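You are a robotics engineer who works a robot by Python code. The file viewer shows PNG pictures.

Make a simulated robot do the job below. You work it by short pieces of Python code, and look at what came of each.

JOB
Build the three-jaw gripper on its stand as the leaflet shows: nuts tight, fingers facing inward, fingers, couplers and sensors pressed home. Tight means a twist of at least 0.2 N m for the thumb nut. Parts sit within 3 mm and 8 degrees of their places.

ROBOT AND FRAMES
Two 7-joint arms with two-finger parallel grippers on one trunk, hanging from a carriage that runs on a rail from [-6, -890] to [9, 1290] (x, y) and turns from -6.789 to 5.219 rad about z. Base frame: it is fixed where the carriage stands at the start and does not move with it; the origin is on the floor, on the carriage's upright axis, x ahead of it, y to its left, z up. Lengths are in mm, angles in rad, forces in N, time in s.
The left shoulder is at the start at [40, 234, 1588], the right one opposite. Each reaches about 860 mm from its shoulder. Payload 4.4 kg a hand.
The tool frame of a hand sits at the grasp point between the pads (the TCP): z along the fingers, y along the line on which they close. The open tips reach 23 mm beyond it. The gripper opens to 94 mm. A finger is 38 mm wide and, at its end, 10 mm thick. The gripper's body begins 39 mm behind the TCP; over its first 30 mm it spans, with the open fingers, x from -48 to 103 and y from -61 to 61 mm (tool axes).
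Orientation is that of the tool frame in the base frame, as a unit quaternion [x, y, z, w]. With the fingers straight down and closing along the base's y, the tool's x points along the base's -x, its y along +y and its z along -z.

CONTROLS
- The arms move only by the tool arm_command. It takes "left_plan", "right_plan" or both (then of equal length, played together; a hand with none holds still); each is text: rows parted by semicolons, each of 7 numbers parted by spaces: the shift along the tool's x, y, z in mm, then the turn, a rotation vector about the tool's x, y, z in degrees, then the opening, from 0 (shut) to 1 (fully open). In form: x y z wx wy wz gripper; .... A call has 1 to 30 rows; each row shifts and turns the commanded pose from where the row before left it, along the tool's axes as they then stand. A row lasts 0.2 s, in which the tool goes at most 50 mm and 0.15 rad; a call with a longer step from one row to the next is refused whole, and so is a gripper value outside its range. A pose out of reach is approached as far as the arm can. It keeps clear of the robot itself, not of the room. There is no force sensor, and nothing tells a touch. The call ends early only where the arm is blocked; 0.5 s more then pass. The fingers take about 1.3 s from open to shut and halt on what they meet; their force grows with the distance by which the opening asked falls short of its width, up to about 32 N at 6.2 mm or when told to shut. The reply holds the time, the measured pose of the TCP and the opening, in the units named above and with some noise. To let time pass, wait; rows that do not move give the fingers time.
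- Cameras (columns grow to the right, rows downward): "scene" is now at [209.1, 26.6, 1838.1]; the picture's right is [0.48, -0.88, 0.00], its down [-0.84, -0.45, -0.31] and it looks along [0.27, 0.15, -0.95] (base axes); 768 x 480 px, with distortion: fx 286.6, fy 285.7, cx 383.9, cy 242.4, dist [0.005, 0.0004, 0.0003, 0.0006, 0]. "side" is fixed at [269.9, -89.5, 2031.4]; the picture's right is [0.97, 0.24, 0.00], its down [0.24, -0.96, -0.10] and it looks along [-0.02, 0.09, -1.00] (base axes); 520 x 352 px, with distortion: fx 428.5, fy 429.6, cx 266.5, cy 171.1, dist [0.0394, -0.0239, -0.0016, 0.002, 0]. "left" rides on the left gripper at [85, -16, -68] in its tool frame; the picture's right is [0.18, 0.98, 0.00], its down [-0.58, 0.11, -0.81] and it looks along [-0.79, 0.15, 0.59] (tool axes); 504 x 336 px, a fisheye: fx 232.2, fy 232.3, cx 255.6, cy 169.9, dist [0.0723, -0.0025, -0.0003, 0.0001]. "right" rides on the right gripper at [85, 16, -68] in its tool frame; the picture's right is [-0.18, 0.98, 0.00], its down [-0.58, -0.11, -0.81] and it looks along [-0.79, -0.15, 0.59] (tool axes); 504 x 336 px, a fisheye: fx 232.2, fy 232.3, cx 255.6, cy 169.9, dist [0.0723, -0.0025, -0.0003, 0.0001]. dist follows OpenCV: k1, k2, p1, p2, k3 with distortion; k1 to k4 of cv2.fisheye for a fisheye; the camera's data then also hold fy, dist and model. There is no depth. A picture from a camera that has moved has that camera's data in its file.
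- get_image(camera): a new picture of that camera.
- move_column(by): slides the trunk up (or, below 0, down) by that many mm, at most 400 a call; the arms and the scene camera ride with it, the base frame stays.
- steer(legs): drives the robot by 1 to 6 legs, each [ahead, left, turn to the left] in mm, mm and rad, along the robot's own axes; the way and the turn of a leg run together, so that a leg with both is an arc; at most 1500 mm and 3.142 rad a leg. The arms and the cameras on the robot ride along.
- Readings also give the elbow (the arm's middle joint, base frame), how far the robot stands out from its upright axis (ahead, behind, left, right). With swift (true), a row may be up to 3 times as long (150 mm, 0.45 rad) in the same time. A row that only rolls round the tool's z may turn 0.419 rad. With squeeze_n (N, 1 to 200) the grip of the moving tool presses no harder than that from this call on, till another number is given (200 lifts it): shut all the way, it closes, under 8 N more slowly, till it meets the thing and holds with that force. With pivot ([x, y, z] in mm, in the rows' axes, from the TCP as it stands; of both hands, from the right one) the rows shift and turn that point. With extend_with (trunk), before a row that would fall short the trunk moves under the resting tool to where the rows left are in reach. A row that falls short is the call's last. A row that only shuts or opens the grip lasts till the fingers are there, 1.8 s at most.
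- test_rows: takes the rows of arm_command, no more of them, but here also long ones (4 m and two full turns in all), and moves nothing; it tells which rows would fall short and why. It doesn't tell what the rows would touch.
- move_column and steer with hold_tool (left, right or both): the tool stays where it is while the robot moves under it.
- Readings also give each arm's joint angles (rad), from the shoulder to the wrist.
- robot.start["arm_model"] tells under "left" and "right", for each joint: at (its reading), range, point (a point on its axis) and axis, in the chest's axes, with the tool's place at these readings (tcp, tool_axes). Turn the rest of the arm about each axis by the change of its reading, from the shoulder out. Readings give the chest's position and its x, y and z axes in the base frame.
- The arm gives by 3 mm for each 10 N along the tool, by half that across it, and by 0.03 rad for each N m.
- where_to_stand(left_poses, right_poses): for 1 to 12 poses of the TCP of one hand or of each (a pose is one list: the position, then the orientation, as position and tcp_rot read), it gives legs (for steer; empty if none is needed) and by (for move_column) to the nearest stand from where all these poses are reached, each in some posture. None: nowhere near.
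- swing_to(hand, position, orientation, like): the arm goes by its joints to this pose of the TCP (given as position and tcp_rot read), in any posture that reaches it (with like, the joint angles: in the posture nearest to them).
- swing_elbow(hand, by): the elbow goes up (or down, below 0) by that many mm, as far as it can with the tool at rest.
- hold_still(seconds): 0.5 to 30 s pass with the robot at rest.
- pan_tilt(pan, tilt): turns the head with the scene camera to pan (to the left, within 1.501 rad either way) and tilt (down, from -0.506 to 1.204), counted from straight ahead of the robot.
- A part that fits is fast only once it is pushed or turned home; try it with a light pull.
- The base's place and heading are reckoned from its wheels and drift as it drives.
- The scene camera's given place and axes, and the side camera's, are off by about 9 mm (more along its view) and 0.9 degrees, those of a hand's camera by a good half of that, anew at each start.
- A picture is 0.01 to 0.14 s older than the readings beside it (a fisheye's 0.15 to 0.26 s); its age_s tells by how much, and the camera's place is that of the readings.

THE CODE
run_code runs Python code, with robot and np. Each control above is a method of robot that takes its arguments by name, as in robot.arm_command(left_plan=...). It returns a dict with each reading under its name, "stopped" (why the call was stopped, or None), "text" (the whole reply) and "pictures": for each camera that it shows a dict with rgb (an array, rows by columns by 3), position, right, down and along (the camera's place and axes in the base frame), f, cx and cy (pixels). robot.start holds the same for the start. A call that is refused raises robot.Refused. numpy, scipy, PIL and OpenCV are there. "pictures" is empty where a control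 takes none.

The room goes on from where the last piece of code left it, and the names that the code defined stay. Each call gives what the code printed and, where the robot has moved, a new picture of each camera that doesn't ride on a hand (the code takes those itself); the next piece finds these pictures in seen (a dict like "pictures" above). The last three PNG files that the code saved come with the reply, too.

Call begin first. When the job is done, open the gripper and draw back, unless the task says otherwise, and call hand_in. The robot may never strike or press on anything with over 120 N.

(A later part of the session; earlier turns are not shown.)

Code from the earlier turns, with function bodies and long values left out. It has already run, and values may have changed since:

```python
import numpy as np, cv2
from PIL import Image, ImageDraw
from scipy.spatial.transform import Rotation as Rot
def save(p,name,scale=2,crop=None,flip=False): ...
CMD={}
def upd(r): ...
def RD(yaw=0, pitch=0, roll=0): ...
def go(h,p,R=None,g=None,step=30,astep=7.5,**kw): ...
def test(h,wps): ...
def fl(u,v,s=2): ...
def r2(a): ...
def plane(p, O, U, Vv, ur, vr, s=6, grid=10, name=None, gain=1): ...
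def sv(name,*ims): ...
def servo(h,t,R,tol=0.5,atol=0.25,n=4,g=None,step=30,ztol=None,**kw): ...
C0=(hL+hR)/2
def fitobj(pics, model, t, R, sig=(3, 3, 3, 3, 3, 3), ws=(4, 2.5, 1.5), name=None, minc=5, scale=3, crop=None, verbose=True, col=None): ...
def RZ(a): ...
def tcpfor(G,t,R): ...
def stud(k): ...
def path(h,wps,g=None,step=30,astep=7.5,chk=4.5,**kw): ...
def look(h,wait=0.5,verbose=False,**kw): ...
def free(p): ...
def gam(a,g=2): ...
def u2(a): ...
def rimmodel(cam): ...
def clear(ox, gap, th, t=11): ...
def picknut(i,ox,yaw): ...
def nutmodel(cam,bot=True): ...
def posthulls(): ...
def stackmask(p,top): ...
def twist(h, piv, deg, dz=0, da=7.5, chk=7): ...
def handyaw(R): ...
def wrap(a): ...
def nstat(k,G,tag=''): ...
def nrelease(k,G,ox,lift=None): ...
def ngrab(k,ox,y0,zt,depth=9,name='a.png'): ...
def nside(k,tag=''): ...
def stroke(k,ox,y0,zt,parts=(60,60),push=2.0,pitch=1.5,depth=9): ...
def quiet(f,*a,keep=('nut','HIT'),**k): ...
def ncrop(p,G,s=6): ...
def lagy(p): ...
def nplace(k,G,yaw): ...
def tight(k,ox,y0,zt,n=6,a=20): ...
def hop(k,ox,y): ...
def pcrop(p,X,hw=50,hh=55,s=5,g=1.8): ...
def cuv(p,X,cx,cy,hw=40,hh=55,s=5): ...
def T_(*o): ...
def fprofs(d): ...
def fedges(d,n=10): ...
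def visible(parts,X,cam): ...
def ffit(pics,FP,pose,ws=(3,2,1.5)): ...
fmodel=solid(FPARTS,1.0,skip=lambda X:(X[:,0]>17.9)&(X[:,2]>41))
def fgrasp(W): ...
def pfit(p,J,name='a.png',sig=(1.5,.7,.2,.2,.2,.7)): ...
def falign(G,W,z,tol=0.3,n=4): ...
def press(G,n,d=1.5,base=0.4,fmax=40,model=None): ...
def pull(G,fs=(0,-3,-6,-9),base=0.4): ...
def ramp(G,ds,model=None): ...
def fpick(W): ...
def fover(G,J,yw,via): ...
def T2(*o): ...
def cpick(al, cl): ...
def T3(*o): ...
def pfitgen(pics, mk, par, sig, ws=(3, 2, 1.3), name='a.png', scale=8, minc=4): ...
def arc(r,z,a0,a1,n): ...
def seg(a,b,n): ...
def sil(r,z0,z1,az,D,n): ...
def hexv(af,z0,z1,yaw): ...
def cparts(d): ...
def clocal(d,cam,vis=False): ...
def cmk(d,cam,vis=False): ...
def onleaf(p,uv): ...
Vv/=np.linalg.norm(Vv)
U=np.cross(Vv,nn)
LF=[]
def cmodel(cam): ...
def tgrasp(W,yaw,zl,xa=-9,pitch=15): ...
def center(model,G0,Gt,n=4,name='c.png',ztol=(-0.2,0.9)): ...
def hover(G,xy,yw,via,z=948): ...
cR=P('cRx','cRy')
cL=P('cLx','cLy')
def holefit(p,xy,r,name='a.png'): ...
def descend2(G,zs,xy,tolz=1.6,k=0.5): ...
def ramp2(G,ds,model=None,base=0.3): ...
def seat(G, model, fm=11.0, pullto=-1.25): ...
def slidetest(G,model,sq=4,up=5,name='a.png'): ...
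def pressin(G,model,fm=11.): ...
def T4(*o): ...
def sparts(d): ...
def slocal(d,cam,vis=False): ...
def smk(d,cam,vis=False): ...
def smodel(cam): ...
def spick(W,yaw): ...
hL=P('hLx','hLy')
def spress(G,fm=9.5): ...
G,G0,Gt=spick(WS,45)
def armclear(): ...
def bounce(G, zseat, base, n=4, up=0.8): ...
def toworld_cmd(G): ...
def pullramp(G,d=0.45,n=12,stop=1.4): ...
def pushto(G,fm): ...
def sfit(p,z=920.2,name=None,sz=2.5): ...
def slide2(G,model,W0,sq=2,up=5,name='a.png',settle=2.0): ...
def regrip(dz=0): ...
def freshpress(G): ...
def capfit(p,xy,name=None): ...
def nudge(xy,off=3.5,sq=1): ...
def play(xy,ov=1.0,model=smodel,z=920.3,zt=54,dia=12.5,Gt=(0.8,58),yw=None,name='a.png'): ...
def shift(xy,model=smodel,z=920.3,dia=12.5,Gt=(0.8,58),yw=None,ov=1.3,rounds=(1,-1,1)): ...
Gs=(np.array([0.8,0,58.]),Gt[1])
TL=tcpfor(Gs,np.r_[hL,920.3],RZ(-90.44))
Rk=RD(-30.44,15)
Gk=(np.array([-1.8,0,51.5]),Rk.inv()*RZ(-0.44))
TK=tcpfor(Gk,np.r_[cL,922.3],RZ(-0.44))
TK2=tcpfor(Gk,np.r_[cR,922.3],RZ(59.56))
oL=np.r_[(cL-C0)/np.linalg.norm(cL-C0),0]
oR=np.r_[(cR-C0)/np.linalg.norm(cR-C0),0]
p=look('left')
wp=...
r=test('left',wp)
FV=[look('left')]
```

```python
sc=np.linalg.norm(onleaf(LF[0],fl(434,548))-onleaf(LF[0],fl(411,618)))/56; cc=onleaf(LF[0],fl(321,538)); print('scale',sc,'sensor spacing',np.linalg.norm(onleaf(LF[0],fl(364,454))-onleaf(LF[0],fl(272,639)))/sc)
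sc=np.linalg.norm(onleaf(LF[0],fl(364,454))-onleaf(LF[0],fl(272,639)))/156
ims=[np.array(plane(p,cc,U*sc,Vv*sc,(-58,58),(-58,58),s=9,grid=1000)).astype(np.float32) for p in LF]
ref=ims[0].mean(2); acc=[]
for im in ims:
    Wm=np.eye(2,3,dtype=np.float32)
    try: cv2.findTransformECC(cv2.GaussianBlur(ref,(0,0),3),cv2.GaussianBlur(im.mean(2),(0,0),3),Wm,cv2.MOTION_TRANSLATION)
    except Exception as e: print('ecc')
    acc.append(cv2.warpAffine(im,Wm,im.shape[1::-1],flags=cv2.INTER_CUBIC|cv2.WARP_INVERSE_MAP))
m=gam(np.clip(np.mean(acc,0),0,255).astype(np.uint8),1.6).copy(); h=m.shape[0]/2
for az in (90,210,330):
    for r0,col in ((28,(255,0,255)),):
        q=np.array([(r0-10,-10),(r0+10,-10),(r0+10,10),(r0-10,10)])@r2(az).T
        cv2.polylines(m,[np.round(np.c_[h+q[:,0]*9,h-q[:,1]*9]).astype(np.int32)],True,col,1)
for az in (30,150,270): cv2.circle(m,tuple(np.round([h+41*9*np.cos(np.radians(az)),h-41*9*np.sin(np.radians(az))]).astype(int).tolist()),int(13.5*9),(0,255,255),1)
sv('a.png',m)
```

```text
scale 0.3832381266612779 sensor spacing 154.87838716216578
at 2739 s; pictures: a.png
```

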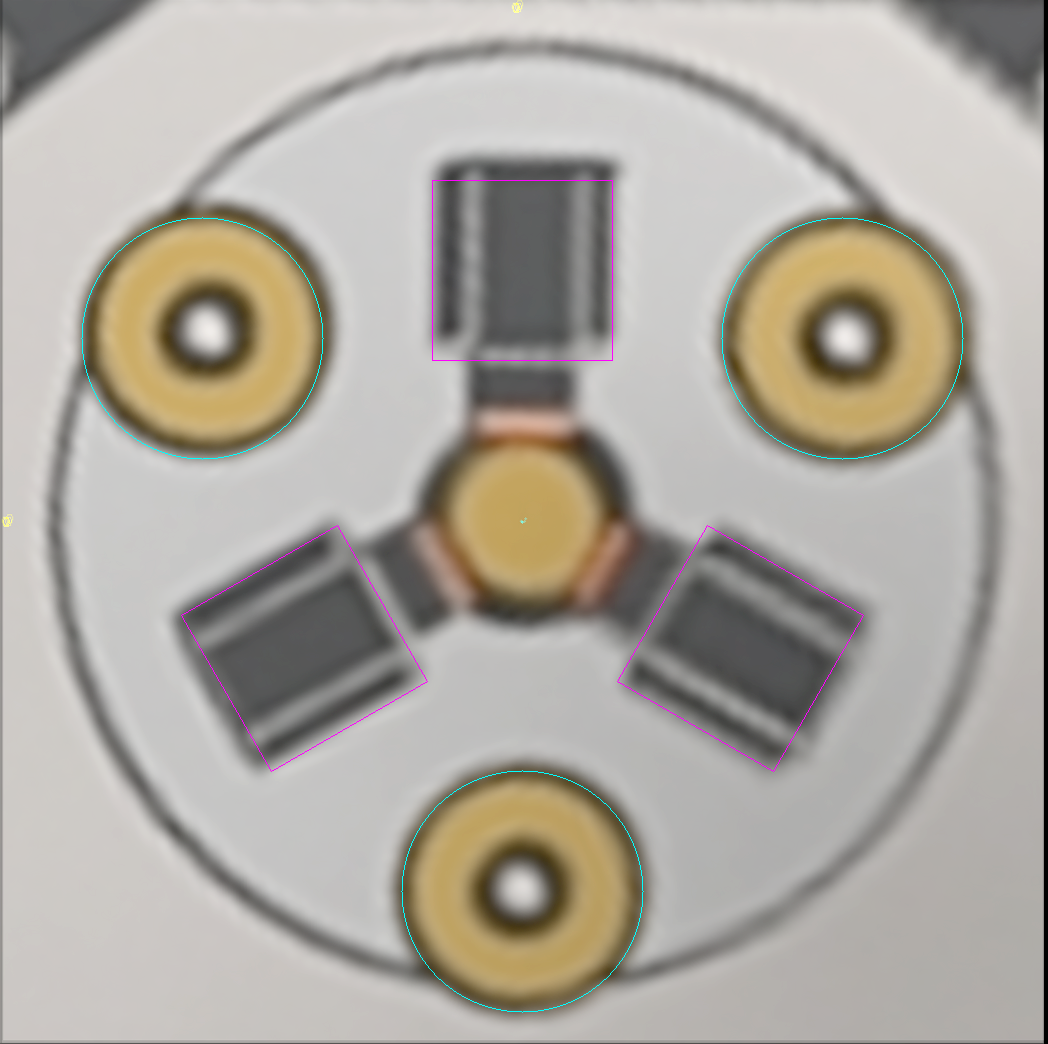

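```python
wp=[(np.r_[185,-110,1108.],RD(0)),(np.r_[230,130,1070.],RD(-20))]
r=test('left',wp); print(r); assert 'every row' in str(r)
path('left',wp,g=1,step=25,chk=8)
r=robot.move_column(by=100); upd(r)
r=robot.hold_still(seconds=3); upd(r); print(r['text'])
s=robot.get_image(camera='scene')['pictures']['scene']['rgb']
Image.fromarray(s[290:450,330:520]).resize((950,800),Image.BICUBIC).save('a.png')
st=robot.start['pictures']['scene']['rgb']; Image.fromarray(st).save('b.png')
```

```text
every row is in reach
time: 2747.5
left_position: [228.1, 128.3, 1169.4]
left_tcp_rot: [0.173, 0.985, -0.002, -0.001]
left_finger_gap: 93.7
left_joint angles: [1.152, 1.194, -2.159, 2.377, 0.672, -1.089, 1.122]
left_elbow: [182.7, 403.1, 1504.2]
right_position: [343.2, -458.2, 1208.6]
right_tcp_rot: [0.759, -0.457, -0.398, -0.238]
right_finger_gap: 94.2
right_joint angles: [0.485, 1.108, -1.0, 1.761, -1.072, 1.288, 1.353]
right_elbow: [142.4, -727.5, 1425.3]
trunk travel left (down, up): [-725.0, 45.0]
robot x, y, heading: [0.4, -168.9, 0.001]
stands out: [461.0, 94.0, 648.0, 636.0]
chest position: [0.2, -169.0, 1585.7]
chest axes: [[1.0, -0.0018, 0.0], [0.0018, 1.0, 0.0], [0.0, 0.0, 1.0]]
head pan, tilt: [0.496, 1.253]
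at 2747 s; pictures: scene, side, a.png, b.png
```

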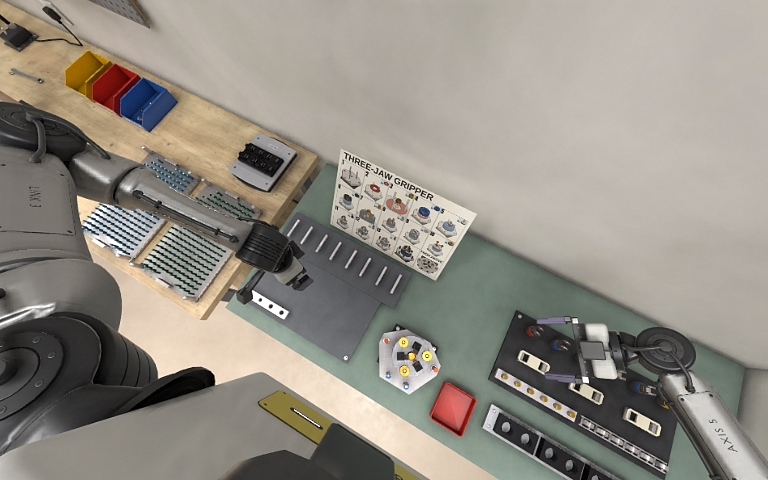

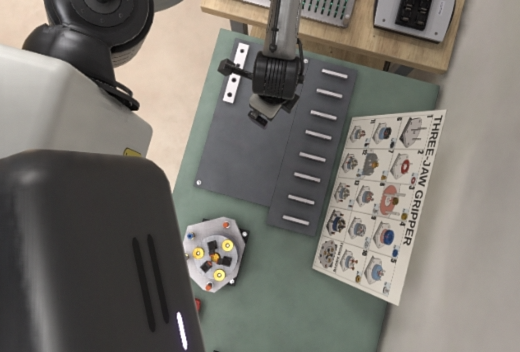

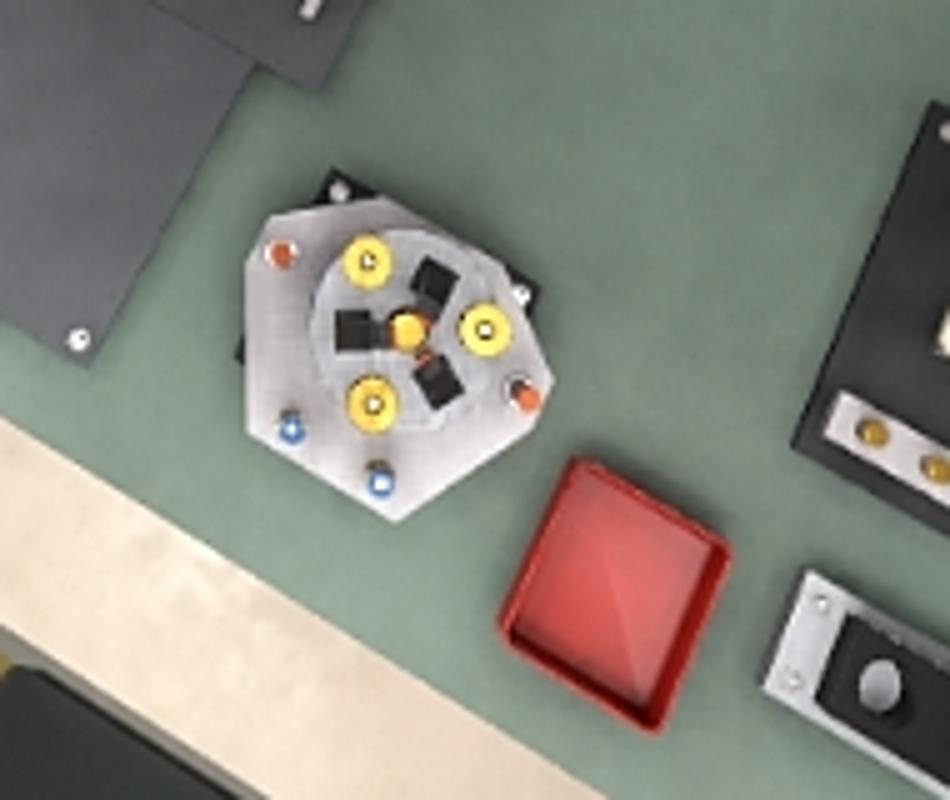

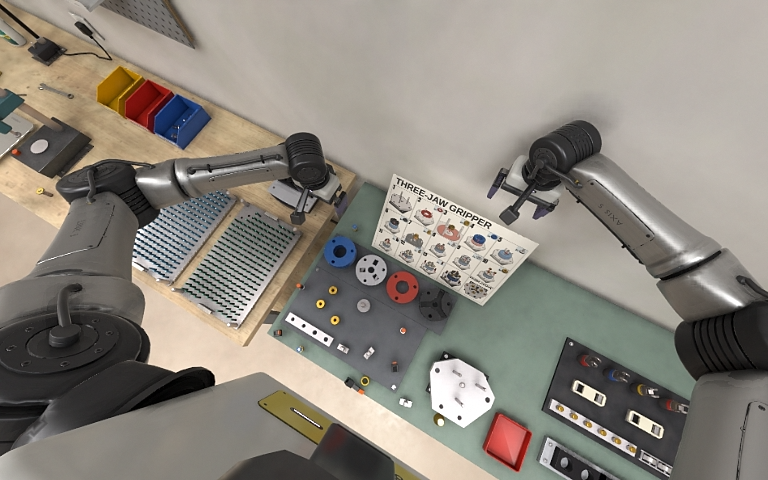

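Request:
hand_in()

```text
Handed in.
```

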